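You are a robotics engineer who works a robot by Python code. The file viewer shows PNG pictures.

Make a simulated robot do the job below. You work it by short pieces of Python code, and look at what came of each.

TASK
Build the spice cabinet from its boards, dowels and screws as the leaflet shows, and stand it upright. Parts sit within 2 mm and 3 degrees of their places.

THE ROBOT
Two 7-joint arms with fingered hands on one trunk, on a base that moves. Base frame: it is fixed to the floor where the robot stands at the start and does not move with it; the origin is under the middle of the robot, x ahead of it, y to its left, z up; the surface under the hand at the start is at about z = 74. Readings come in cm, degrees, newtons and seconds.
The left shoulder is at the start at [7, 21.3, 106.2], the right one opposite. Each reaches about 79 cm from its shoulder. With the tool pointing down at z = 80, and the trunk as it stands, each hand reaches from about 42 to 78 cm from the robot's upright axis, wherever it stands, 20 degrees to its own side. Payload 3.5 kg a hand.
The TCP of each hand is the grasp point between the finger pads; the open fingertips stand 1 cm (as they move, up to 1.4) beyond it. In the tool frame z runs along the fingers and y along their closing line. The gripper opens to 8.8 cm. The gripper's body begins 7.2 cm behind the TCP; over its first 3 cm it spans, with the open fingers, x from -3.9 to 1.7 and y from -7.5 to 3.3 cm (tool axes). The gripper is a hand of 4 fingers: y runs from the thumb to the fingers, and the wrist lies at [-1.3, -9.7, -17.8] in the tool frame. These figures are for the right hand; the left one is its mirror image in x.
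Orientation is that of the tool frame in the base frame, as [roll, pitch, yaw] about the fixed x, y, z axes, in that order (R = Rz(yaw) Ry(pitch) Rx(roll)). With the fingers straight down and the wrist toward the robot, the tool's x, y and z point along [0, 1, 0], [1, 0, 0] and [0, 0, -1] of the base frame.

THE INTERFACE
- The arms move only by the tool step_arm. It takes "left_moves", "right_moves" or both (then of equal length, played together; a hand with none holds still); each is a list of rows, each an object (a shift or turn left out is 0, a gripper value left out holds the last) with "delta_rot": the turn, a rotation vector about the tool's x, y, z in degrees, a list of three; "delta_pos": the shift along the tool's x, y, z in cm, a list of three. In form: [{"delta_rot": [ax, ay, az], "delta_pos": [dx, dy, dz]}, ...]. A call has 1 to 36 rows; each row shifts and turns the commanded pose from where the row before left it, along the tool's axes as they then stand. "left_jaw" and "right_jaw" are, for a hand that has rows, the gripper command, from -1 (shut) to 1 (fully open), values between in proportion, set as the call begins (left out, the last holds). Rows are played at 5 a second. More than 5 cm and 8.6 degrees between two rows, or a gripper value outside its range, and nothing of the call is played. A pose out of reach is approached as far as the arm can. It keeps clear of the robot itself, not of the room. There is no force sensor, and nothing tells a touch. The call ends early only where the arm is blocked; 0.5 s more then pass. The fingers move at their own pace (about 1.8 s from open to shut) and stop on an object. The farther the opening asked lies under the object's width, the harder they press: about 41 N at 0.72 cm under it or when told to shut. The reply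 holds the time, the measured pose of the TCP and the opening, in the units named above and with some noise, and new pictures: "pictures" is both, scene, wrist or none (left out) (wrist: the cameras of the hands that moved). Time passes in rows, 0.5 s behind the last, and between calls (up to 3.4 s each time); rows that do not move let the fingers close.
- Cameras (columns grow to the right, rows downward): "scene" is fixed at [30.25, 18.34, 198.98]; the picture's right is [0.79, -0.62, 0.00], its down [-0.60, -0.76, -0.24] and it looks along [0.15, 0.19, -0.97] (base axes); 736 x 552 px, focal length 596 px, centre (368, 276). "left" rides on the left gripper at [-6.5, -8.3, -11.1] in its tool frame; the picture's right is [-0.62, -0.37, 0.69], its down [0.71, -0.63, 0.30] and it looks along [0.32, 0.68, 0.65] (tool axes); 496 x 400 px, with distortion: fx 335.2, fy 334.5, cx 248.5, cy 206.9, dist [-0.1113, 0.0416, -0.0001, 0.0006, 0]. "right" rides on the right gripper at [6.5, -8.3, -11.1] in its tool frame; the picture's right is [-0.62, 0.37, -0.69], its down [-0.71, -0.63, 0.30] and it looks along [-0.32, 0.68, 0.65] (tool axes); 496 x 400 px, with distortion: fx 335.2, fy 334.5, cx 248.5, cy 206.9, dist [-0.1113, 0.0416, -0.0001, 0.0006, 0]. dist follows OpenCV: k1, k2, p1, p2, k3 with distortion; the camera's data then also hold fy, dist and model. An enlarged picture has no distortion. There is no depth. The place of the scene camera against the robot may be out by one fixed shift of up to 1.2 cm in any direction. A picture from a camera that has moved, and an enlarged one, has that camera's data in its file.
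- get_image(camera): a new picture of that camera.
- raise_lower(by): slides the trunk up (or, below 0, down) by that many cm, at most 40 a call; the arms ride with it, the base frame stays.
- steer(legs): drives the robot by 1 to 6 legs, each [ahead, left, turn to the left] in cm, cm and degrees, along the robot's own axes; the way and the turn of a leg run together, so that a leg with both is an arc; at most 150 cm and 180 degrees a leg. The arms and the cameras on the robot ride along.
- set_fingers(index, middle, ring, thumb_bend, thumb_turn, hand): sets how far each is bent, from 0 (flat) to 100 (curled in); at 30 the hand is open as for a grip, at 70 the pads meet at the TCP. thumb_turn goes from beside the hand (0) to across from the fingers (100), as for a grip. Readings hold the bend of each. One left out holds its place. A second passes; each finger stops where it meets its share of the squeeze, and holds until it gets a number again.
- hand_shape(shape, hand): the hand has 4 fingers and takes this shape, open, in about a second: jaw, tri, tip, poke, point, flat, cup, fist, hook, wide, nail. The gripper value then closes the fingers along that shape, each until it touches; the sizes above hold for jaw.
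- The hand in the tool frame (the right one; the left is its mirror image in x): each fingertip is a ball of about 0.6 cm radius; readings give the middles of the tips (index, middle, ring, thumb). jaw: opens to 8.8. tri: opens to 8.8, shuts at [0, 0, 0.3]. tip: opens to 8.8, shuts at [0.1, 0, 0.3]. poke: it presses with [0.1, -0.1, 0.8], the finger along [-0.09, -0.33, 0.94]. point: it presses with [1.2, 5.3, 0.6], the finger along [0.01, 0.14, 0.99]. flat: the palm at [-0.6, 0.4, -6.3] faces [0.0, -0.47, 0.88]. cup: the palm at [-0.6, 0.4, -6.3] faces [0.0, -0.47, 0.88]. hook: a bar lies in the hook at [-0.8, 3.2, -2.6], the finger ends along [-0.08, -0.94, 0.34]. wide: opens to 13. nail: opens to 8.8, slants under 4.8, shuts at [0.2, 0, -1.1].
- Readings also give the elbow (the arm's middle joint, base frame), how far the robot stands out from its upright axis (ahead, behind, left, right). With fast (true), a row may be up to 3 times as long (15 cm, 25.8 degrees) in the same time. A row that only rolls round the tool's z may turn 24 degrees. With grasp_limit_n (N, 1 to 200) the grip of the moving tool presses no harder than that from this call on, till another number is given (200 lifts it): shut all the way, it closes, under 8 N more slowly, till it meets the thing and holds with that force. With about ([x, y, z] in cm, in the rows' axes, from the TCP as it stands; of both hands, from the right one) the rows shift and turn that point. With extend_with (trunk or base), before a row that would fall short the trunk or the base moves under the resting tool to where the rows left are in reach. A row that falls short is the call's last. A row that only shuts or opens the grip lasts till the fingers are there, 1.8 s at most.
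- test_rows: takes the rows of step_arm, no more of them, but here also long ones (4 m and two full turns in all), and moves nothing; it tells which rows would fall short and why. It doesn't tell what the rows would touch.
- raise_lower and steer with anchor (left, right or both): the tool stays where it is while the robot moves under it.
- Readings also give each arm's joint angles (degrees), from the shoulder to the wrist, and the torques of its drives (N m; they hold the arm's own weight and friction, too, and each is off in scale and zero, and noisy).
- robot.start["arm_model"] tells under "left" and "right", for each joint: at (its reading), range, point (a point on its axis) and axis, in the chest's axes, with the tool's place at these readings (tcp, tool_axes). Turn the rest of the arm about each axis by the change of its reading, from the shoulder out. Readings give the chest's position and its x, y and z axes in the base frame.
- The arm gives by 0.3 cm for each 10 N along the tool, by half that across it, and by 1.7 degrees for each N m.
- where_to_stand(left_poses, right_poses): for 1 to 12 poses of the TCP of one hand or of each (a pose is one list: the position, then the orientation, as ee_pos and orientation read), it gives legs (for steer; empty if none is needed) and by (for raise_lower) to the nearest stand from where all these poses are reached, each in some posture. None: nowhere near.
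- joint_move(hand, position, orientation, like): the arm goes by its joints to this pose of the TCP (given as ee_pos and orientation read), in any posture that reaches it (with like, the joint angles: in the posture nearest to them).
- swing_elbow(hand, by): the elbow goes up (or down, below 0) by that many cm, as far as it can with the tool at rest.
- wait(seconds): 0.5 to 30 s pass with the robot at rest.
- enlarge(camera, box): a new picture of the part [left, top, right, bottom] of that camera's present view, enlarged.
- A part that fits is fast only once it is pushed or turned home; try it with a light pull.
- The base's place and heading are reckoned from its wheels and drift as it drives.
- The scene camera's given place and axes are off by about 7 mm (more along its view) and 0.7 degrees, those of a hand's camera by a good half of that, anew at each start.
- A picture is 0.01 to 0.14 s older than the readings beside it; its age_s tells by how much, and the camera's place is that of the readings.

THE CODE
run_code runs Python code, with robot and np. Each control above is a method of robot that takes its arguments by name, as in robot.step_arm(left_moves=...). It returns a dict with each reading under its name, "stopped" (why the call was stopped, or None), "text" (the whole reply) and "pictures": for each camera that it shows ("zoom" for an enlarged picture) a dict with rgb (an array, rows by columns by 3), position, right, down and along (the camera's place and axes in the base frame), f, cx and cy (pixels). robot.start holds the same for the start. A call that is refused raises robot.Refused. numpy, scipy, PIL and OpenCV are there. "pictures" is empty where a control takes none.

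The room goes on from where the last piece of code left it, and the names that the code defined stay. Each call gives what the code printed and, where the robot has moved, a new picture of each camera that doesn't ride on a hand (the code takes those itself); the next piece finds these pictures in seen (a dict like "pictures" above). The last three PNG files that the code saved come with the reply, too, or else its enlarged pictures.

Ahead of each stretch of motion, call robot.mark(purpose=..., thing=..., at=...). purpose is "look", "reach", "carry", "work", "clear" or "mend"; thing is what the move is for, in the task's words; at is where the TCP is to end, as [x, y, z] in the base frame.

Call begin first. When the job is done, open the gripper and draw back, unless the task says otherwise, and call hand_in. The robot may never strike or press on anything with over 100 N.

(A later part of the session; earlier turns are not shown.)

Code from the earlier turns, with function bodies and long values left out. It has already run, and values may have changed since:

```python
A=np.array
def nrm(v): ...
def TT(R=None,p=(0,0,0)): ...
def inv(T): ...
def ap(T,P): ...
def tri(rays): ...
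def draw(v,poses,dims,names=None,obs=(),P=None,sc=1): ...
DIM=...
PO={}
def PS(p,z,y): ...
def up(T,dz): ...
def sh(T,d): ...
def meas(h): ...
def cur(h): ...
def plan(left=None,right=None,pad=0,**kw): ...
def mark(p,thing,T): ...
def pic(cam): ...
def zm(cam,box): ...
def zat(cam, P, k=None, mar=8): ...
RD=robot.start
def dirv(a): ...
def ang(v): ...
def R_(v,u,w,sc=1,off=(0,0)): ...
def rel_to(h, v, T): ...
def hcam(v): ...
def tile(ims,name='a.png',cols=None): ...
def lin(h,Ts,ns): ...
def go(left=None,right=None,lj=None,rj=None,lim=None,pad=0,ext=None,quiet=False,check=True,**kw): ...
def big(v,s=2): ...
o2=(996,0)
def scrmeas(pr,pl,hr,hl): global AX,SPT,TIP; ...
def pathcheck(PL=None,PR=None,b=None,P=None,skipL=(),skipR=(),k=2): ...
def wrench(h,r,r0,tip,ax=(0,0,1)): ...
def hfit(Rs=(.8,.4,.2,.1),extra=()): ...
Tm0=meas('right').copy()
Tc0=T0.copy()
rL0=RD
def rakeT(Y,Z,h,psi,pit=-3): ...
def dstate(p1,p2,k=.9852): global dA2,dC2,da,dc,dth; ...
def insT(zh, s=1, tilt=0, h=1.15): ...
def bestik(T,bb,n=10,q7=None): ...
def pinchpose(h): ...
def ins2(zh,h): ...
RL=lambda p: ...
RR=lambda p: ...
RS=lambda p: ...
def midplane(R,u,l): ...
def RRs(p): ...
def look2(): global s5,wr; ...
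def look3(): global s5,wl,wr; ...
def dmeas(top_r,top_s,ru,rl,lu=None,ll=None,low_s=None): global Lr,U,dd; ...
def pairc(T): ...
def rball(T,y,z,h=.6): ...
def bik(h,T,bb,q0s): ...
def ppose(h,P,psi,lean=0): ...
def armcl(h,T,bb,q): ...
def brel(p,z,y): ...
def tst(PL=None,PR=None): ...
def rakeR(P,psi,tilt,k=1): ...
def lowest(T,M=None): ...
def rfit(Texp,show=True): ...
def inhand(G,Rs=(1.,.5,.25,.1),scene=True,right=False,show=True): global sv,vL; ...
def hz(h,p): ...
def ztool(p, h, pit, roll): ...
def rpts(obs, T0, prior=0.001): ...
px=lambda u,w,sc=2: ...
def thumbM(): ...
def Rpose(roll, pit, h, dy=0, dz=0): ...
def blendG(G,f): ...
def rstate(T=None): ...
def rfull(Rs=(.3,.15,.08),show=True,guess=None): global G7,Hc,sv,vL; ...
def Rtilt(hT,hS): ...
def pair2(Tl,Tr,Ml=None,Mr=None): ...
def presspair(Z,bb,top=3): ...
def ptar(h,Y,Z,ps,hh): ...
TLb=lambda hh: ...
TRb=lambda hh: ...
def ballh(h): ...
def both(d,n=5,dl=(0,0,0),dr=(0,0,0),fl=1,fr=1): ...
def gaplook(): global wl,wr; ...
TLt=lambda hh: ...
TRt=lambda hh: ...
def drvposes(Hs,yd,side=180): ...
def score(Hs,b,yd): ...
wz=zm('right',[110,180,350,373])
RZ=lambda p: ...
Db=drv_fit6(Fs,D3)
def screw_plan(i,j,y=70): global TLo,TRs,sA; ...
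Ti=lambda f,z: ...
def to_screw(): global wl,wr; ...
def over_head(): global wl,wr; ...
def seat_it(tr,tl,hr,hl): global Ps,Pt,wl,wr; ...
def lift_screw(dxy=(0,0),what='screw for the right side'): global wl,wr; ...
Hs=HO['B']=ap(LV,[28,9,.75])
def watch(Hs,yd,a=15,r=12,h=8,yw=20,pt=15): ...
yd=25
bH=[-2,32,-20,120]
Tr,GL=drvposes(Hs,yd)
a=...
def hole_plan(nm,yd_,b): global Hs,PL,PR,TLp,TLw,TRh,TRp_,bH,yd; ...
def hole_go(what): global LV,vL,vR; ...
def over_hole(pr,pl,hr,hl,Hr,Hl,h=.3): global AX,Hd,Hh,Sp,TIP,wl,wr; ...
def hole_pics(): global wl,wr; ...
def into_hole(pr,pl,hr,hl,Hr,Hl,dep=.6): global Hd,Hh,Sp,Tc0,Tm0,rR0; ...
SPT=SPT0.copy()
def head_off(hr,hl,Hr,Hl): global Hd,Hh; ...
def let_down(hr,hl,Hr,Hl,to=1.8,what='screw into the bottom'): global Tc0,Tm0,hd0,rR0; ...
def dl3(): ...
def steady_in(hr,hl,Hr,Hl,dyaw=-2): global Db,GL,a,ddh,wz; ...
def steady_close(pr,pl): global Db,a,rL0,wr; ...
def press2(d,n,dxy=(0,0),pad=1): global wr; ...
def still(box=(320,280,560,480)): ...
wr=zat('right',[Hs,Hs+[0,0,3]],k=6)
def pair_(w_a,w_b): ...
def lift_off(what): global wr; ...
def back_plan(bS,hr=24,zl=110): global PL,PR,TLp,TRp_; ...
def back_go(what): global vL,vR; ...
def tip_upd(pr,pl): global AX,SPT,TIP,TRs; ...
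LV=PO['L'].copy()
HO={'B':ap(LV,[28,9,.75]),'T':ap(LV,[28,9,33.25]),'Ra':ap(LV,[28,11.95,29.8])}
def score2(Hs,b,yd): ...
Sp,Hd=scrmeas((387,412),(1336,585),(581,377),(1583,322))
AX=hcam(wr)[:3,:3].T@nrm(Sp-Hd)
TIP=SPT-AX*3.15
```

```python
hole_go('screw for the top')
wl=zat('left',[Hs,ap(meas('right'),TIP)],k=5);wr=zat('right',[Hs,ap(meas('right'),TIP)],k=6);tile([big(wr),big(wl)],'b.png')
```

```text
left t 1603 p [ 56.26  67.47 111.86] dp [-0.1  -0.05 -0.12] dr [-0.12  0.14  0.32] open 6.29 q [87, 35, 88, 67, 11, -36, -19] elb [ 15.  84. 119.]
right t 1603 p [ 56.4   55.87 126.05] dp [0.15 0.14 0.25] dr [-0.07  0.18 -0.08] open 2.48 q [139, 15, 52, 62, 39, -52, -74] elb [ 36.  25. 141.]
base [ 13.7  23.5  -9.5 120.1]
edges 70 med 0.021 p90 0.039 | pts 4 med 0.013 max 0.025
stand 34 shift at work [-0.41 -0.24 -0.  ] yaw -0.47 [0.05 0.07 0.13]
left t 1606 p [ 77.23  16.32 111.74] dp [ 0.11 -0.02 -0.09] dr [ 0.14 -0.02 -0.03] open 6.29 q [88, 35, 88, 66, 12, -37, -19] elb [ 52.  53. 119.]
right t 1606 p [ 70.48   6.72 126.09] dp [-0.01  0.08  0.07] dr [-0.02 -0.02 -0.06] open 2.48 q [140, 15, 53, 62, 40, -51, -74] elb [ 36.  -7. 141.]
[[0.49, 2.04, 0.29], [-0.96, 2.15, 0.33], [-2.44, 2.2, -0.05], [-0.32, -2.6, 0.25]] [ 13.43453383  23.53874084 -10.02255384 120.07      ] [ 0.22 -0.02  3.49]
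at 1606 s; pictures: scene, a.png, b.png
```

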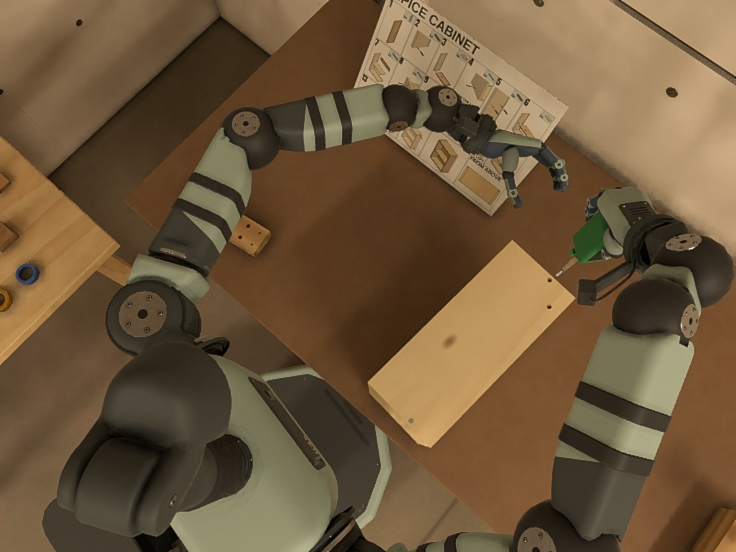

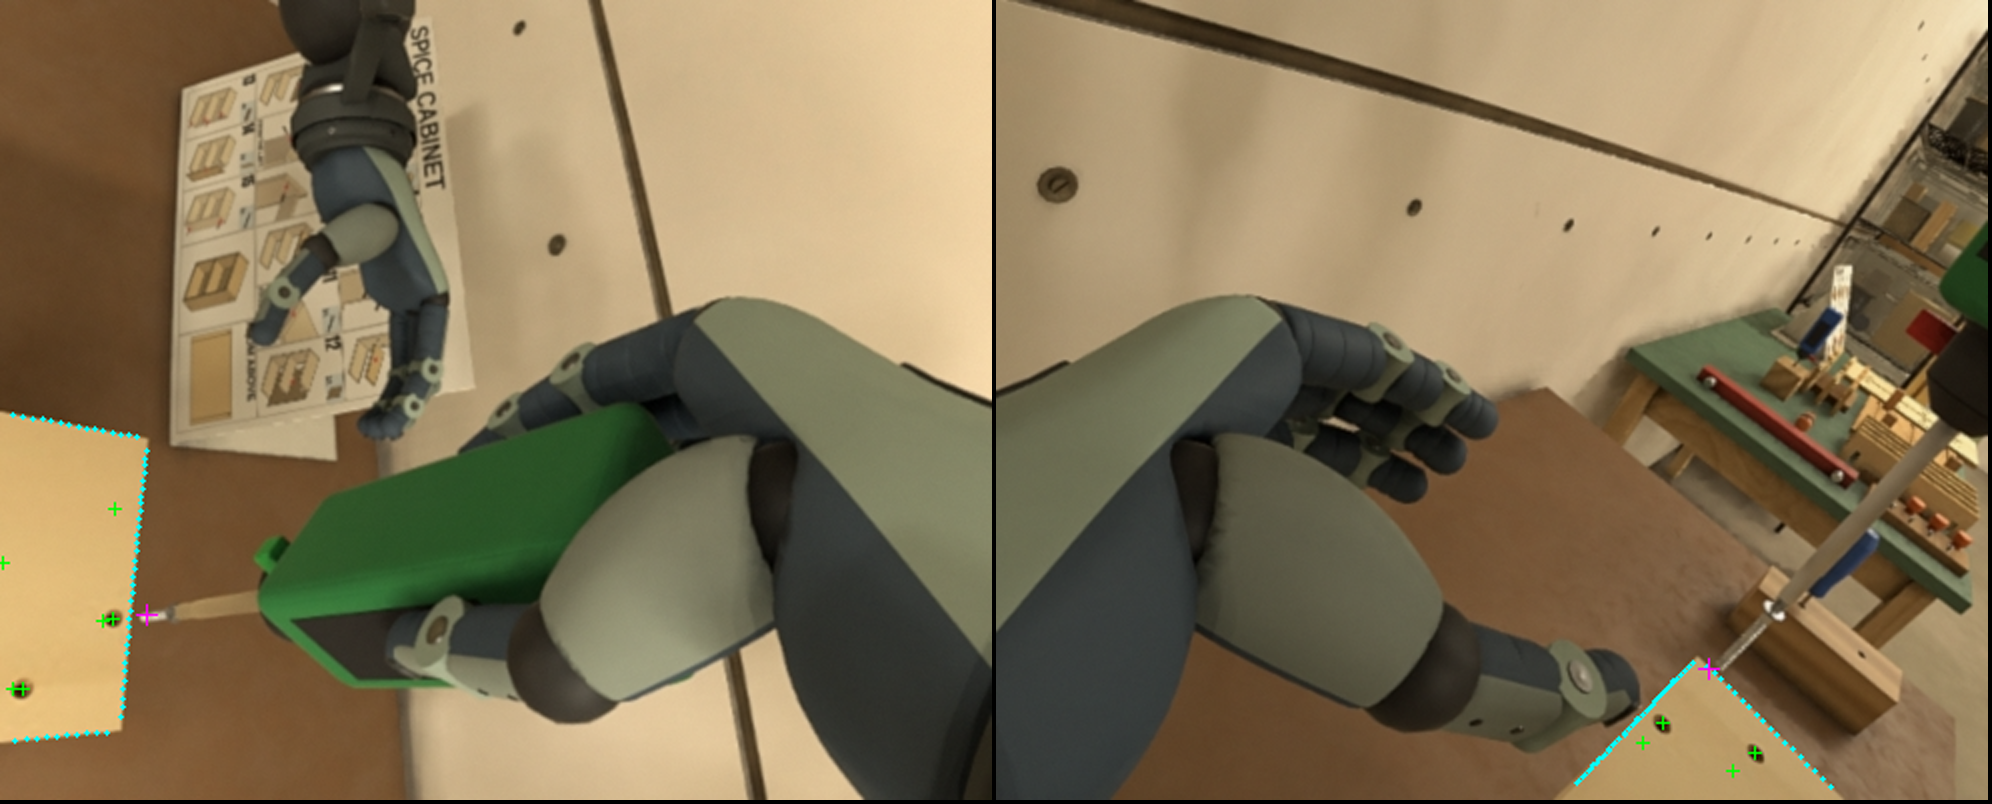

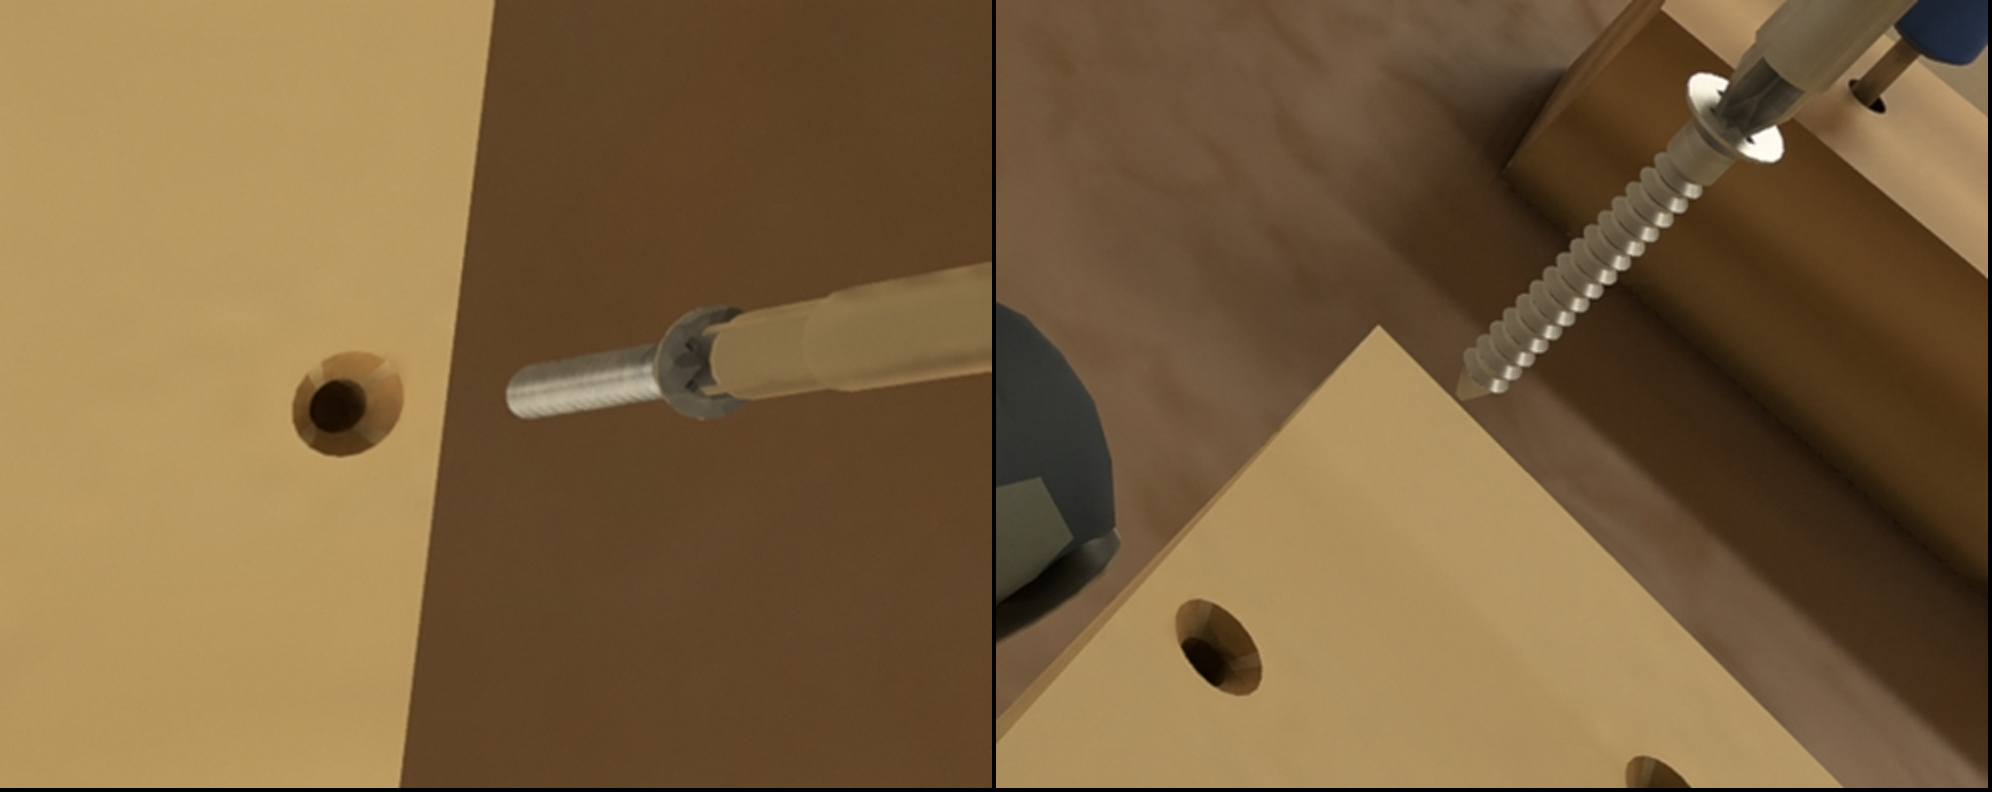

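```python
over_hole((513,394),(1463,396),(711,363),(1735,118),(348,404),(1219,647),h=.15)
```

```text
SPT [ 0.67 -0.54 20.36] len 3.50 ax [ 0.074 -0.014  0.997] dir [-0.008  0.007 -1.   ] [0.005 0.005 0.003 0.003]
[ 70.75   6.13 101.99] [0.004817324309953208, 0.004817324309970926] [-0.01  0.16 -3.5 ] [[0.49, 2.04, 0.29], [-0.96, 2.15, 0.33], [-2.44, 2.2, -0.05], [-0.32, -2.6, 0.25]]
at 1607 s; pictures: scene, a.png
```

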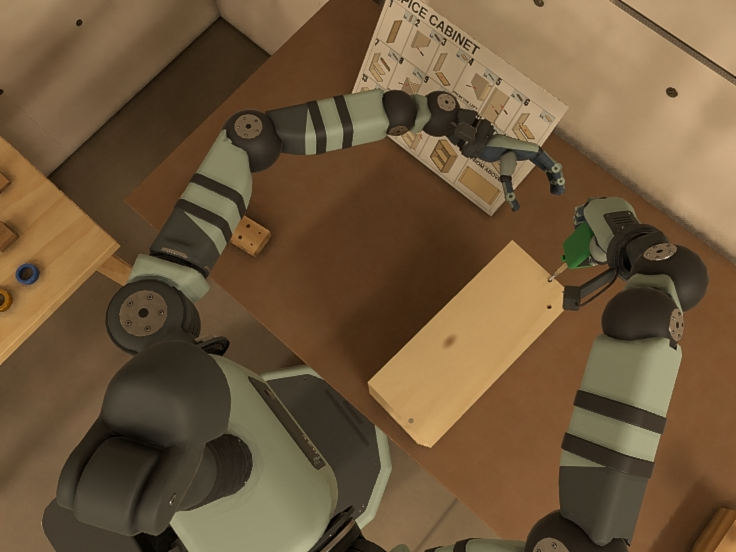

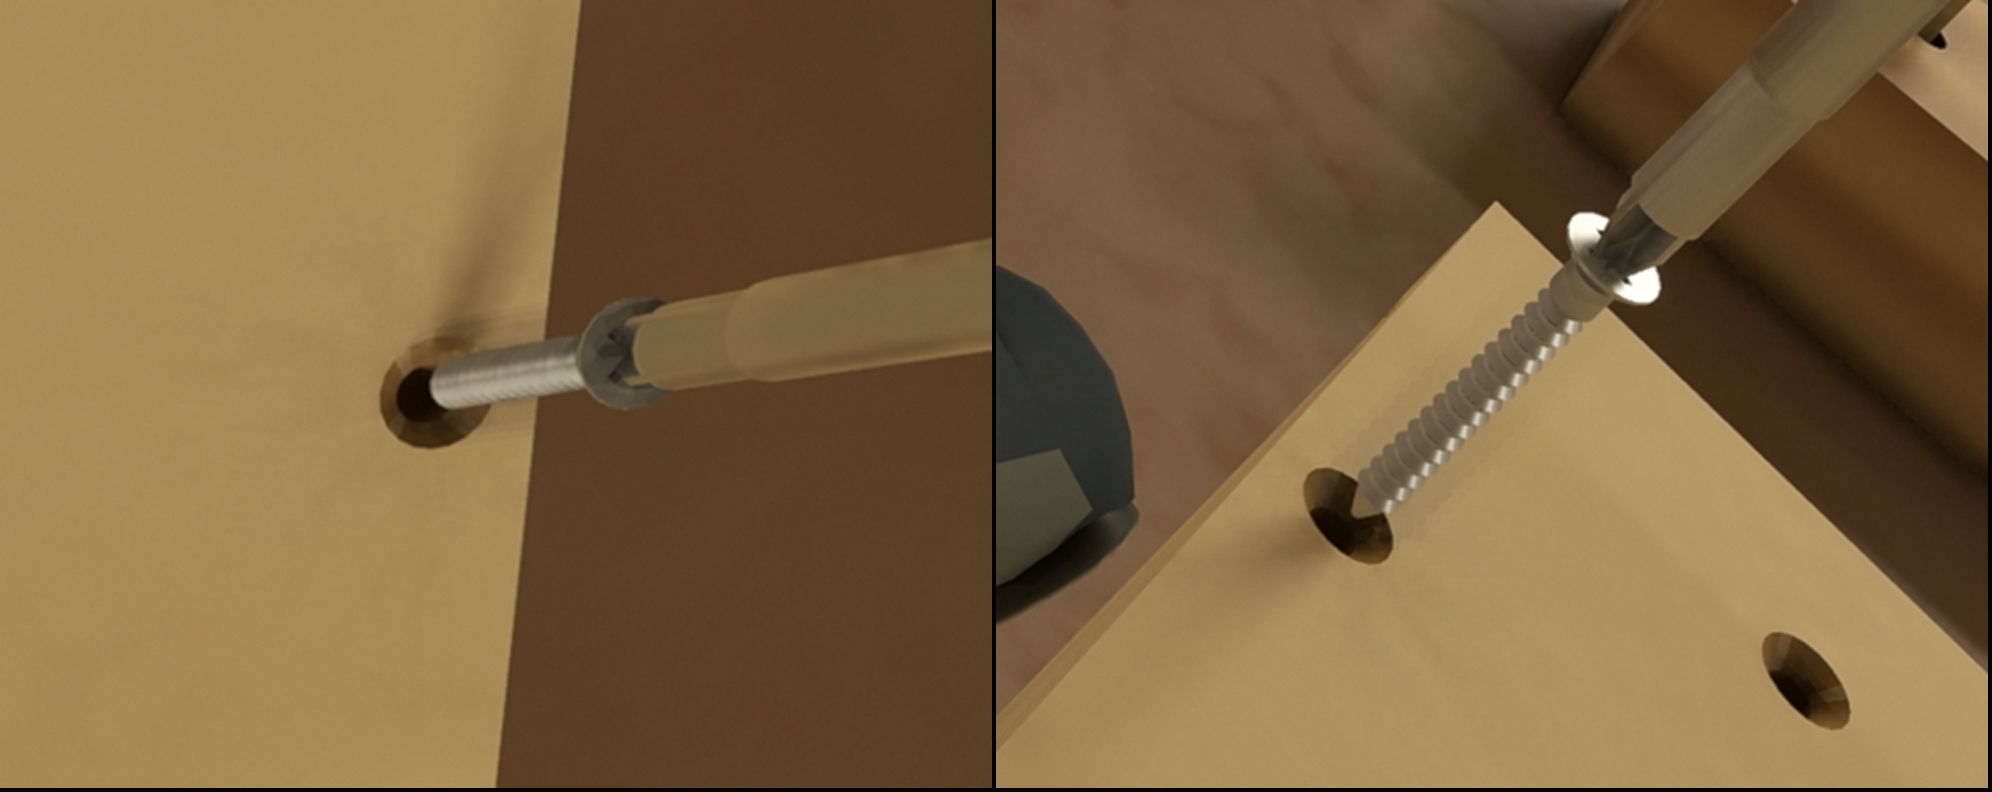

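```python
Sp,Hd=scrmeas((437,385),(1356,514),(634,353),(1614,258));Hh,e=tri([R_(wr,436,392,2),R_(wl,1348,516,2,o2)]);dd=Hh-Sp;print(dd.round(2))
T0=cur('right');rR0=RD
go(right=lin('right',[sh(T0,[dd[0]*.8,dd[1]*.8,dd[2]-.1]),sh(T0,[dd[0]*.8,dd[1]*.8,dd[2]-.5])],[1,2]),pad=1,quiet=True);print(wrench('right',RD,rR0,TIP)[:2])
hole_pics()
```

```text
SPT [ 0.73 -0.56 20.41] len 3.51 ax [ 0.073 -0.015  0.997] dir [-0.003 -0.001 -1.   ] [0.076 0.076 0.081 0.081]
[ 0.03 -0.05 -0.11]
(array([-0.6, -0.5,  1.8]), np.float64(-0.05))
at 1608 s; pictures: scene, a.png
```

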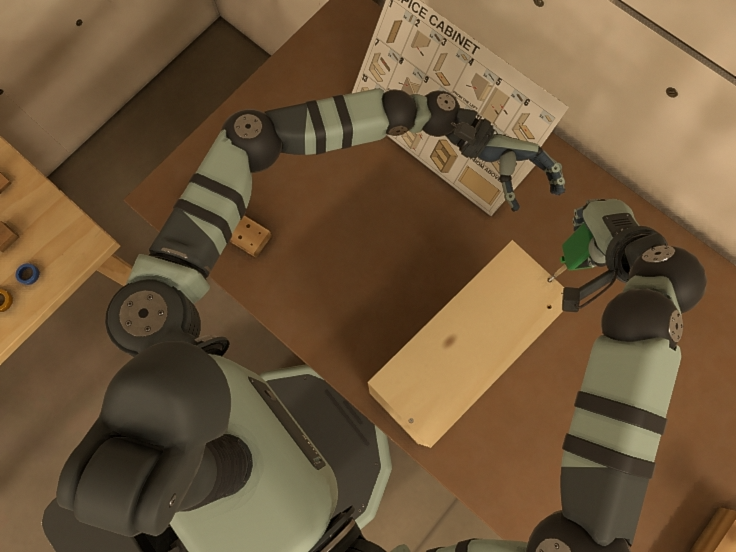

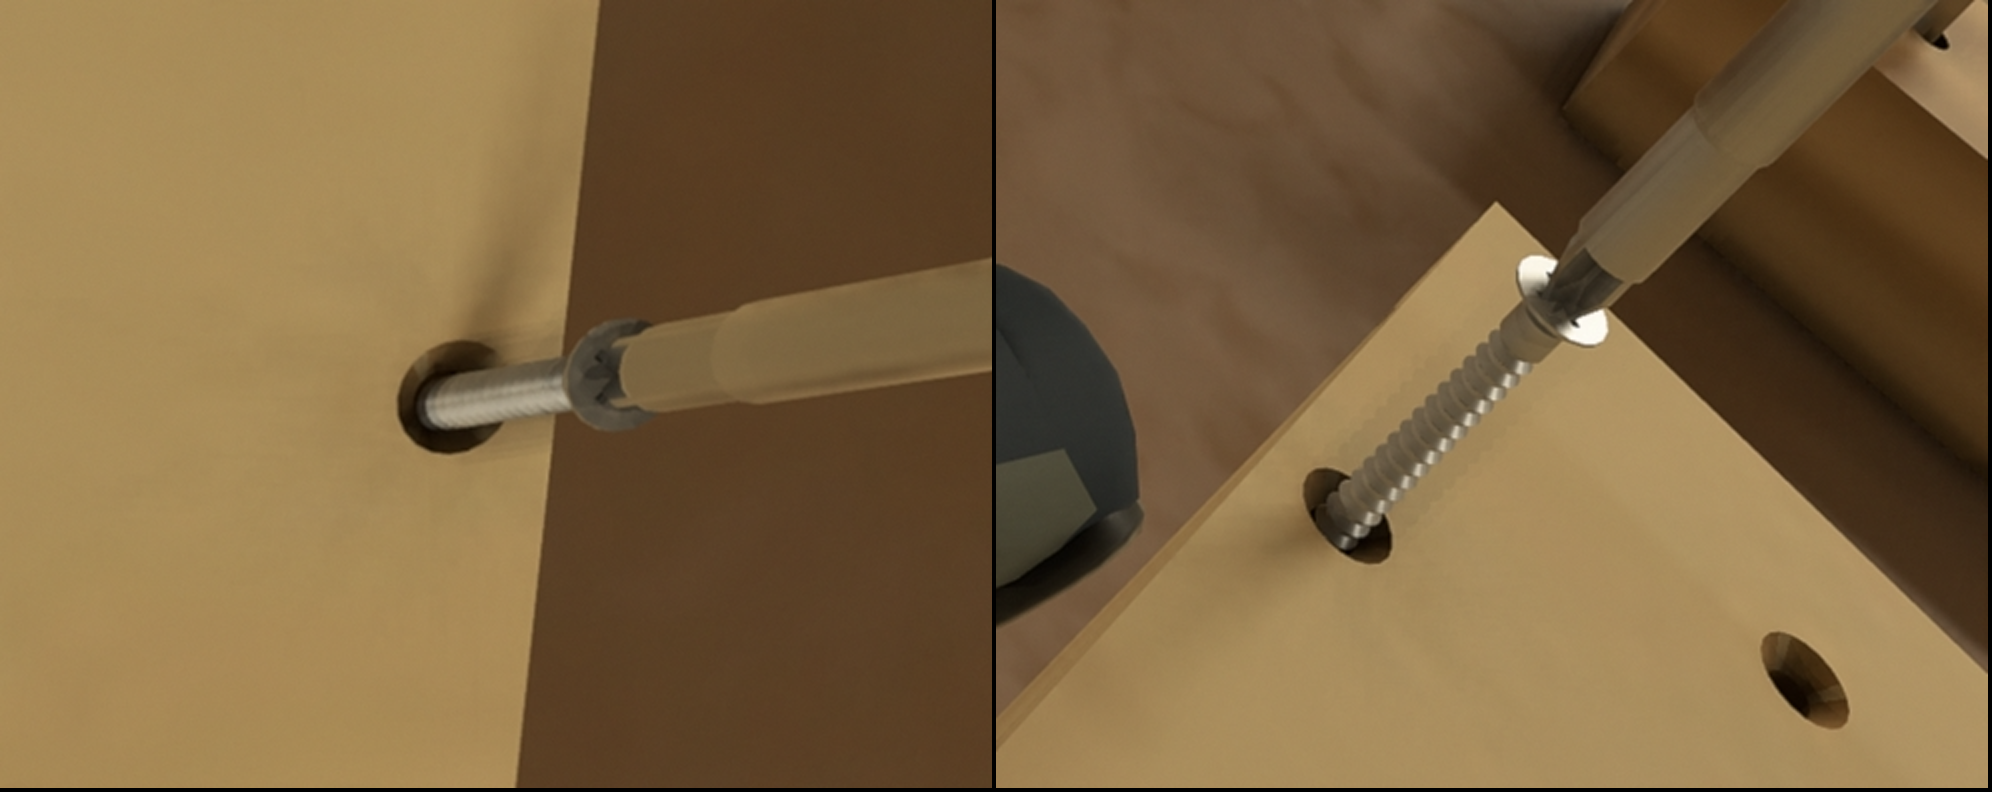

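```python
let_down((621,375),(1562,301),(454,397),(1348,516),what='screw into the top')
```

```text
hole-head [-0.01  0.04 -2.94] head in hand [ 0.4  -0.48 16.86]
t 1609.9 F right (array([ 0.6,  0.6, -1.2]), np.float64(-0.01)) head est 1.66 cmd 1.80 [[0.49, 2.04], [-0.96, 2.15], [-2.44, 2.2], [-0.32, -2.6]]
at 1610 s; pictures: scene, a.png
```

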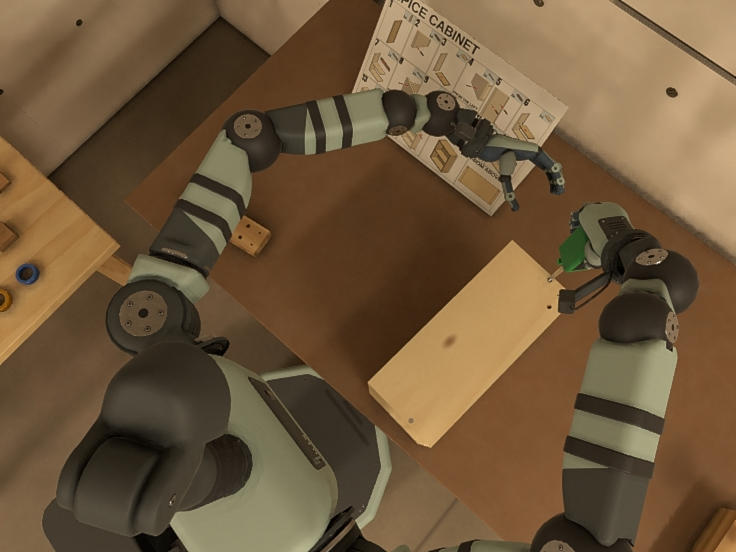

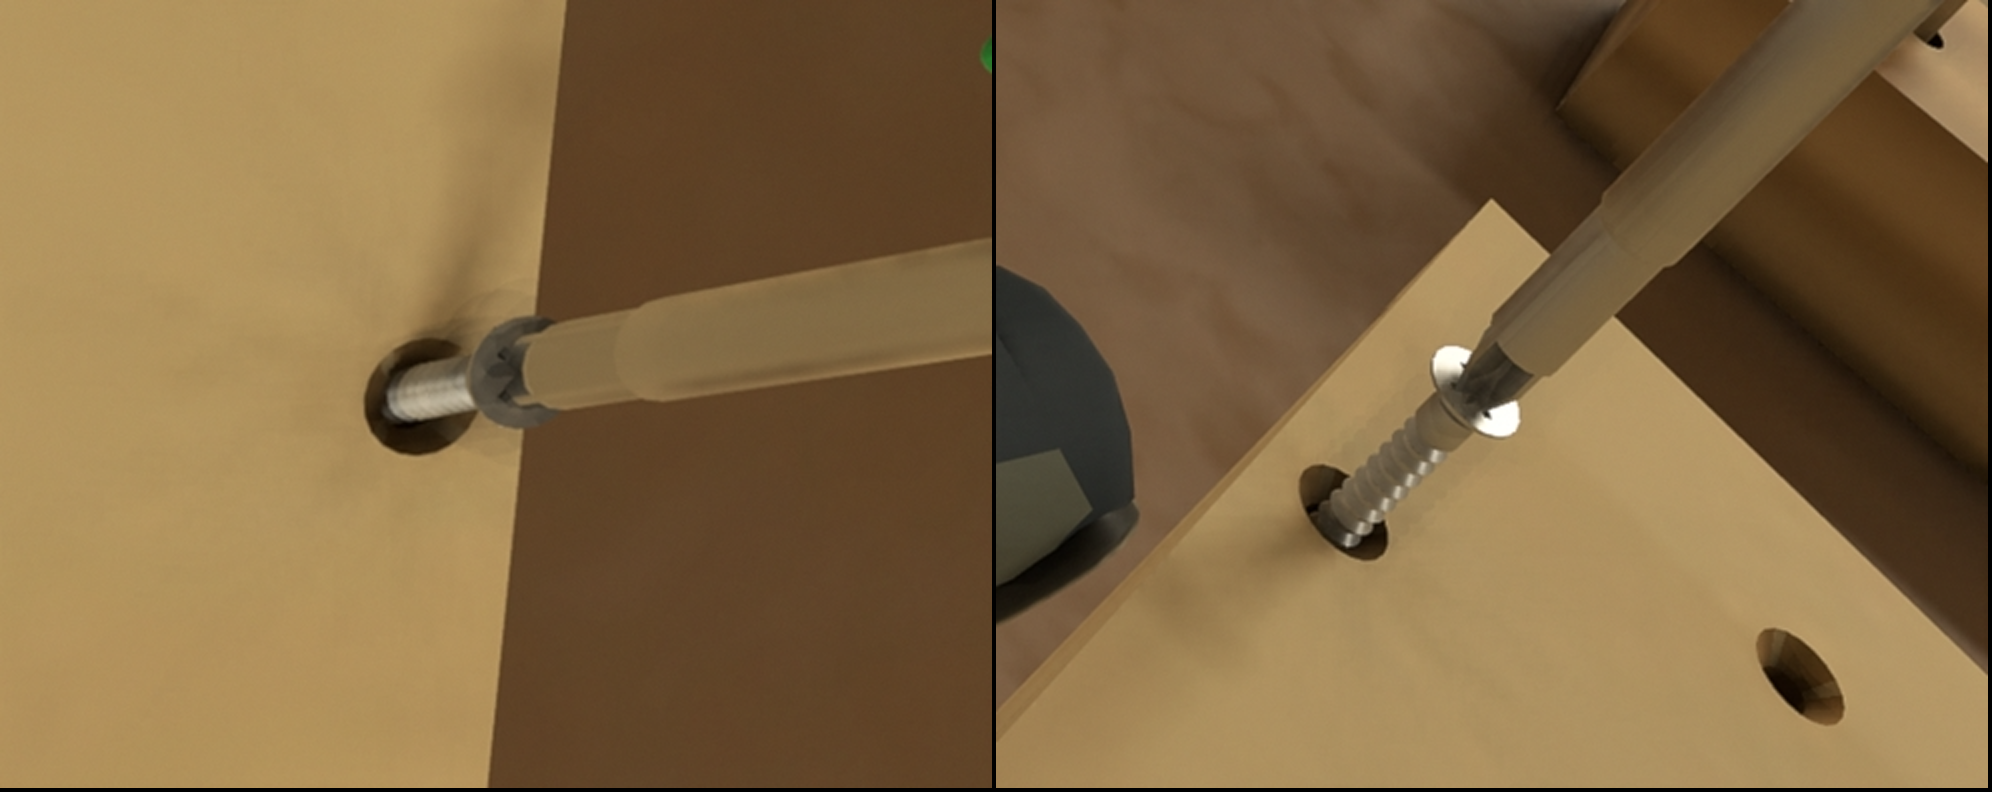

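```python
def steady_in(hr,hl,Hr,Hl,dyaw=0):
    global Db,GL,wz,a,ddh,hd0,Tm0,Tc0
    ddh=head_off(hr,hl,Hr,Hl);H=hcam(wr);zz=H[:3,:3]@AX;y_=ang(H[:3,1])+dyaw
    hd0=-ddh[2];Tm0=meas('right').copy();Tc0=cur('right').copy()
    Db=PS(Hd+zz*.3-zz*22.1,zz,dirv(y_-90));print('tilt',zz.round(3))
    GL=PS(ap(Db,[0,0,7.3]),dirv(y_-180),dirv(y_-90))@TT(None,[0,0,-.5]);GLc=rel_to('left',wl,GL)
    PL=A(plan(left=[GLc@TT(None,[1,0,-7]),(GLc@TT(None,[0,0,-4]),10),(GLc,7)])['left']);pathcheck(PL,k=2)
    mark('work','steady the powered screwdriver against the torque',GL)
    go(left=PL,quiet=True)
    wz=zm('right',[110,180,350,373]);a=pic('left');print(ap(inv(Db)@hcam(a),RD['left_fingertips']).round(2))
    tile([big(draw(wz,{'drv':Db},DIM,['drv'])),big(draw(a,{'drv':Db},DIM,['drv']))],'a.png')
steady_in((524,372),(1475,392),(421,396),(1344,512))
```

```text
hole-head [ 0.03 -0.06 -1.82] head in hand [ 0.41 -0.47 16.94]
tilt [-0.005  0.001 -1.   ]
margin L [55, 48, 41, 42, 42, 41]
margin R [36, 35, 35, 35, 35, 35]
world L [9, 11, 13, 13, 12, 12]
world R [0, 0, 0, 0, 0, 0]
pair [9, 6, 3, 0, -1, -1]
[[ 0.24  3.89  6.64]
 [ 0.28  3.86  8.11]
 [ 0.61  3.97  9.45]
 [ 0.37 -3.75  7.21]]
at 1613 s; pictures: scene, a.png
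```

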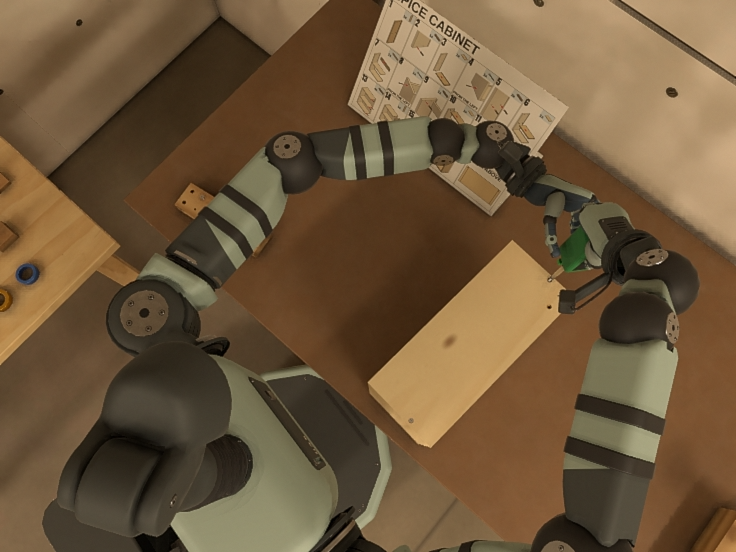

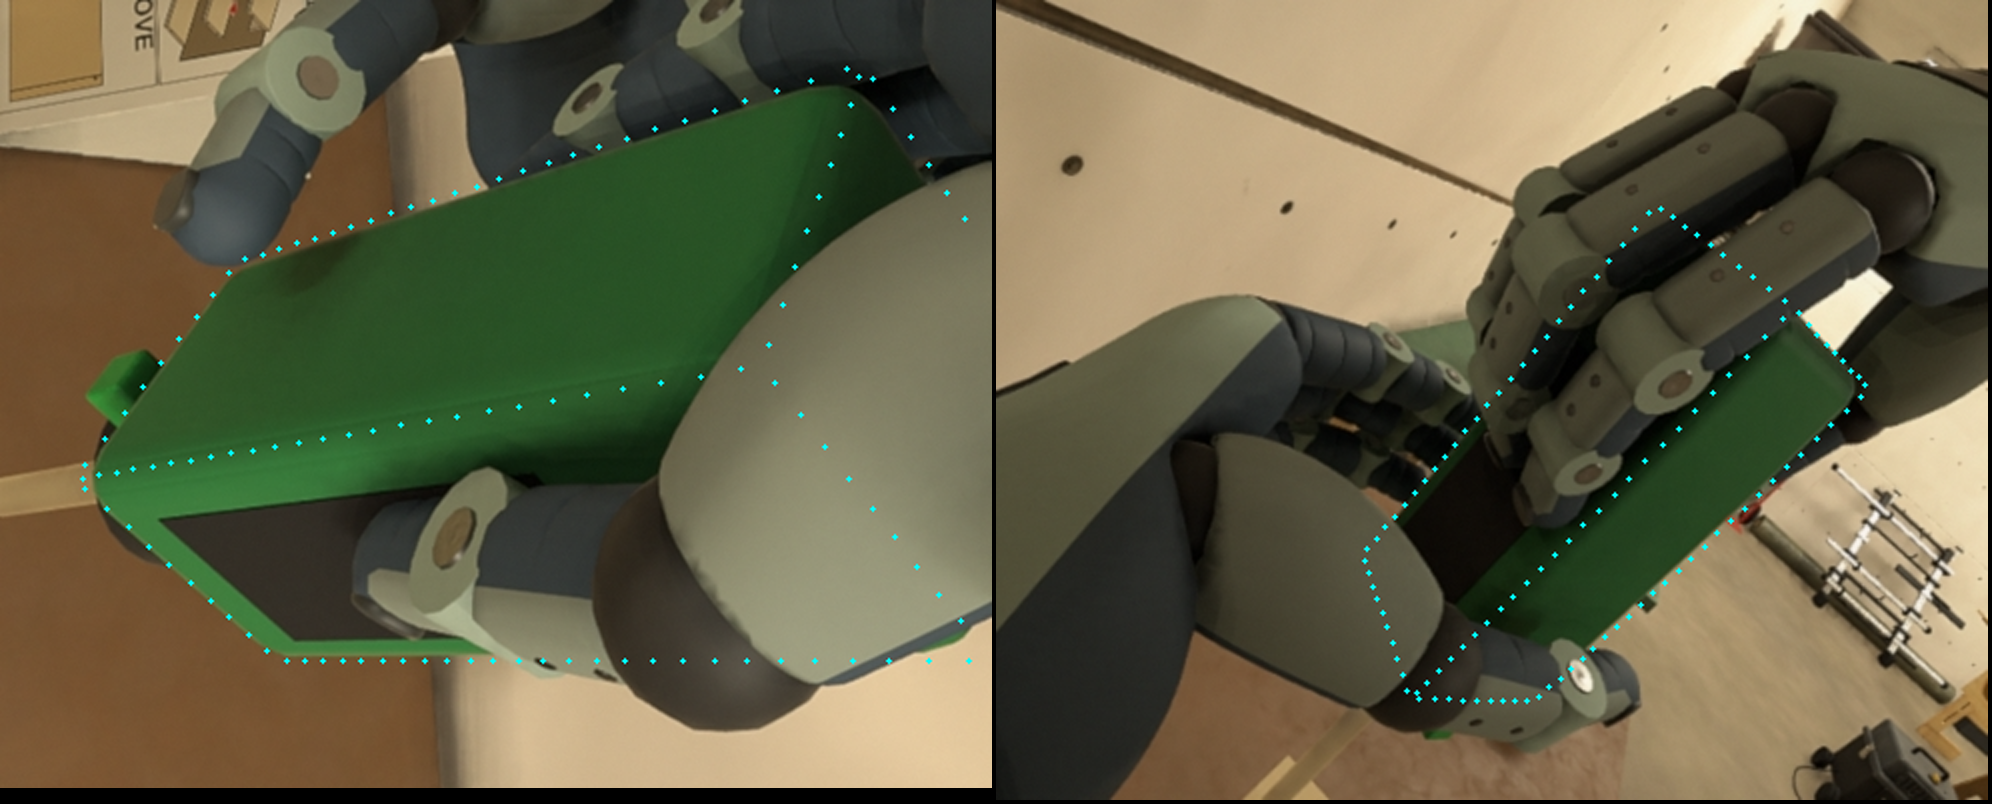

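```python
def steady_close2(what):
    global rL0
    tp=ap(inv(Db)@hcam(a),RD['left_fingertips']);dv=Db[:3,:3]@A([.2-tp[:,0].mean(),-(tp[:3,1].mean()+tp[3,1])/2,0]);print(dv.round(2))
    go(left=lin('left',[sh(cur('left'),dv)],[1]),lj=-1,lim=36,pad=6,quiet=True);rL0=RD
    print('right',wrench('right',RD,rR0,TIP)[:2],RD['right_fingertips'],RD['left_fingertips'])
    mark('work',what,up(cur('right'),-1.9))
steady_close2('screw into the top');press2(1.6,11,ddh[:2]*.8)
```

```text
[-0.17 -0.08  0.  ]
right (array([ 1.1, -0.6, -2.2]), np.float64(0.1)) [[0.49, 2.04, 0.29], [-0.96, 2.15, 0.33], [-2.44, 2.2, -0.05], [-0.32, -2.6, 0.25]] [[-0.83, 2.3, 0.29], [0.91, 2.42, 0.36], [2.3, 2.4, 0.04], [-0.14, -2.52, 0.32]]
t 1617.8 left F [ -2.2  -0.8 -11.2] right (array([  1.2,  -0.3, -12.2]), np.float64(0.17)) head est 1.11 cmd 0.22 [[0.49, 2.04], [-0.96, 2.15], [-2.44, 2.2], [-0.49, -2.7]] [[-0.75, 2.3], [0.78, 2.36], [2.22, 2.41], [-0.27, -2.48]]
at 1618 s; pictures: scene, a.png
```

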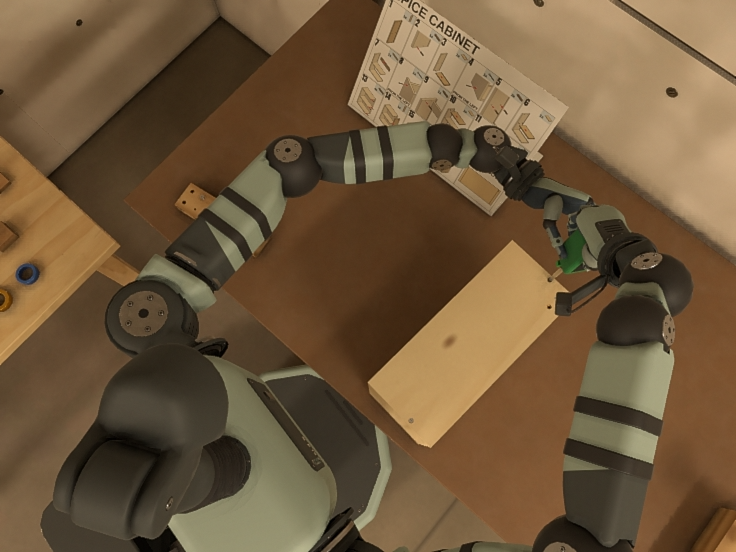

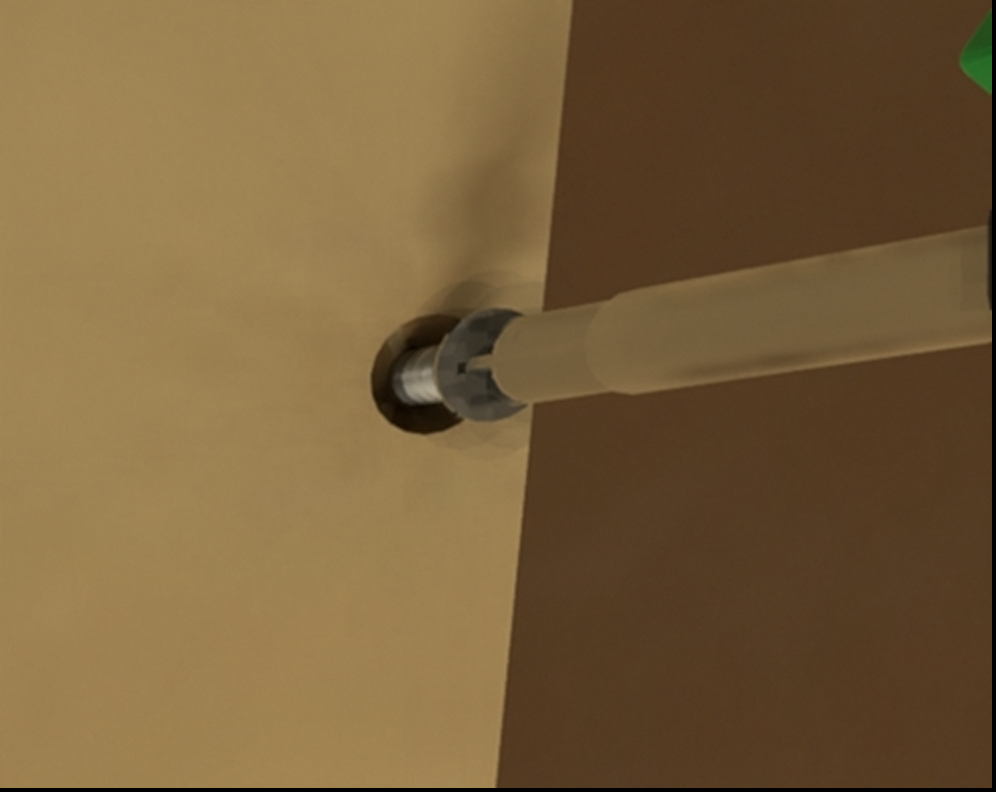

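```python
press2(1.8,16,pad=5);w_a=wr;tile([big(wr)],'b.png');still()
```

```text
t 1624.8 left F [ -2.8  -1.3 -14.7] right (array([  0.8,  -1. , -17.4]), np.float64(0.22)) head est -0.16 cmd -1.58 [[0.49, 2.04], [-0.84, 2.18], [-2.32, 2.26], [-0.49, -2.57]] [[-0.74, 2.32], [0.68, 2.43], [2.1, 2.37], [-0.31, -2.42]]
left F [ -2.9  -1.1 -14.6] (array([ -0.9,  -2.3, -14.4]), np.float64(0.44)) right (array([  0.5,  -0.9, -17.5]), np.float64(0.23))
at 1625 s; pictures: scene, b.png, a.png
```

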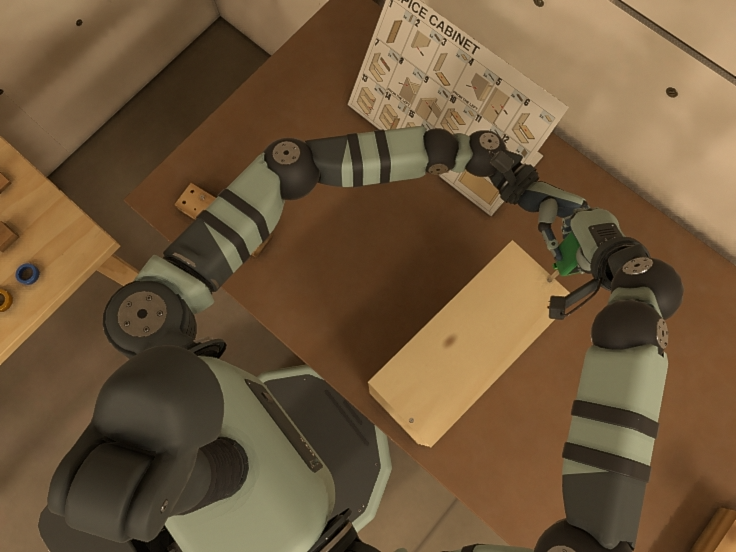

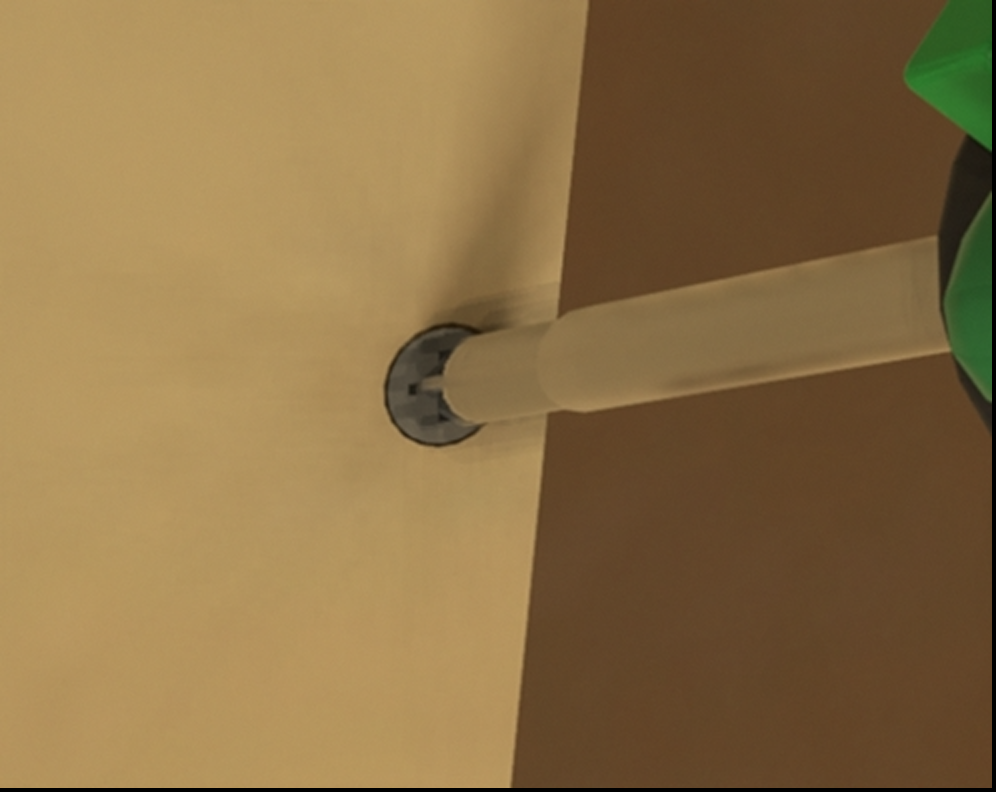

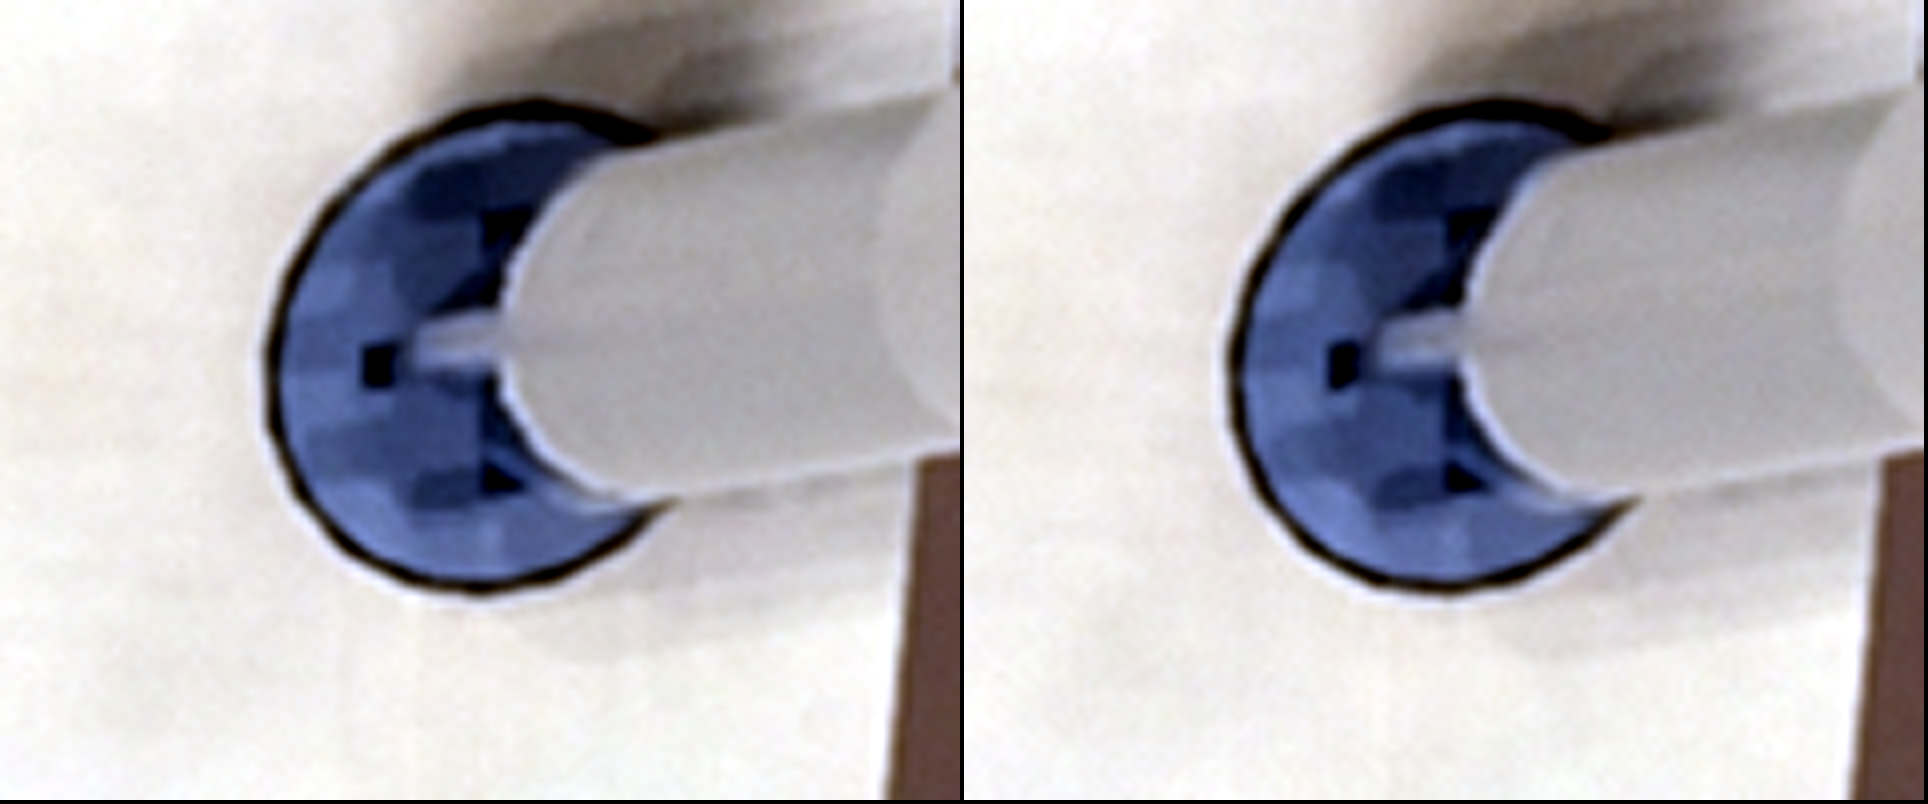

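```python
lift_off('screw in the top');wz=zm('right',[110,180,350,373]);tile([big(wr),big(wz)],'a.png')
bS=screw_plan(1.5,6);back_plan(bS,hr=27,zl=112)
```

```text
[[0.63, 2.02, 0.31], [-0.84, 2.18, 0.31], [-2.33, 2.2, 0.05], [0.09, -2.78, 0.18]]
[46.08 72.55 78.1 ] [0, np.float64(37.761210264186374), 25, 120]
 q [137. -14.  57.  50.  43. -42. -47.] err 0.0 mar 9 elb [ 30.  39. 140.] wr [ 42.  64. 142.]
 q [117.  -5.  75.  66.  53.  -9. -56.] err 0.0 mar 18 elb [ 37.  37. 133.] wr [ 42.  64. 128.]
 q [ 95.  -2.  80.  68.  50.  11. -67.] err 0.0 mar 21 elb [ 40.  38. 122.] wr [ 42.  64. 114.]
 q [103.  77.  73.  91.   7. -32. -18.] err 0.0 mar 53 elb [ -6.  90. 121.] wr [ 22.  99. 118.]
 q [ 54.  52.  73.  50. -42. -39. -12.] err 0.0 mar 42 elb [  3.  86. 108.] wr [22. 99. 90.]
clear 5.40248757117871 5.40248757117871 True
[ 75.7  47.5 112. ] [ 71.1  25.6 105.9]
[[22 24 26 29 33 34 33 32 31 30 30]
 [10 15 20 23 24 24 24 25 26 25 25]
 [13 13 11 10  9  8  6  5  3  2  0]]
21
margin L [44, 43, 42, 41, 46, 53, 56, 59, 56, 57, 59]
margin R [35, 35, 35, 35, 34, 33, 32, 26, 20, 14, 10]
world L [13, 13, 13, 14, 16, 17, 19, 23, 23, 22, 22]
world R [0, 0, 0, 0, 1, 1, 2, 2, 5, 8, 10]
pair [-1, -1, 0, 2, 5, 8, 11, 14, 17, 19, 19]
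every row is in reach
at 1627 s; pictures: scene, a.png
```

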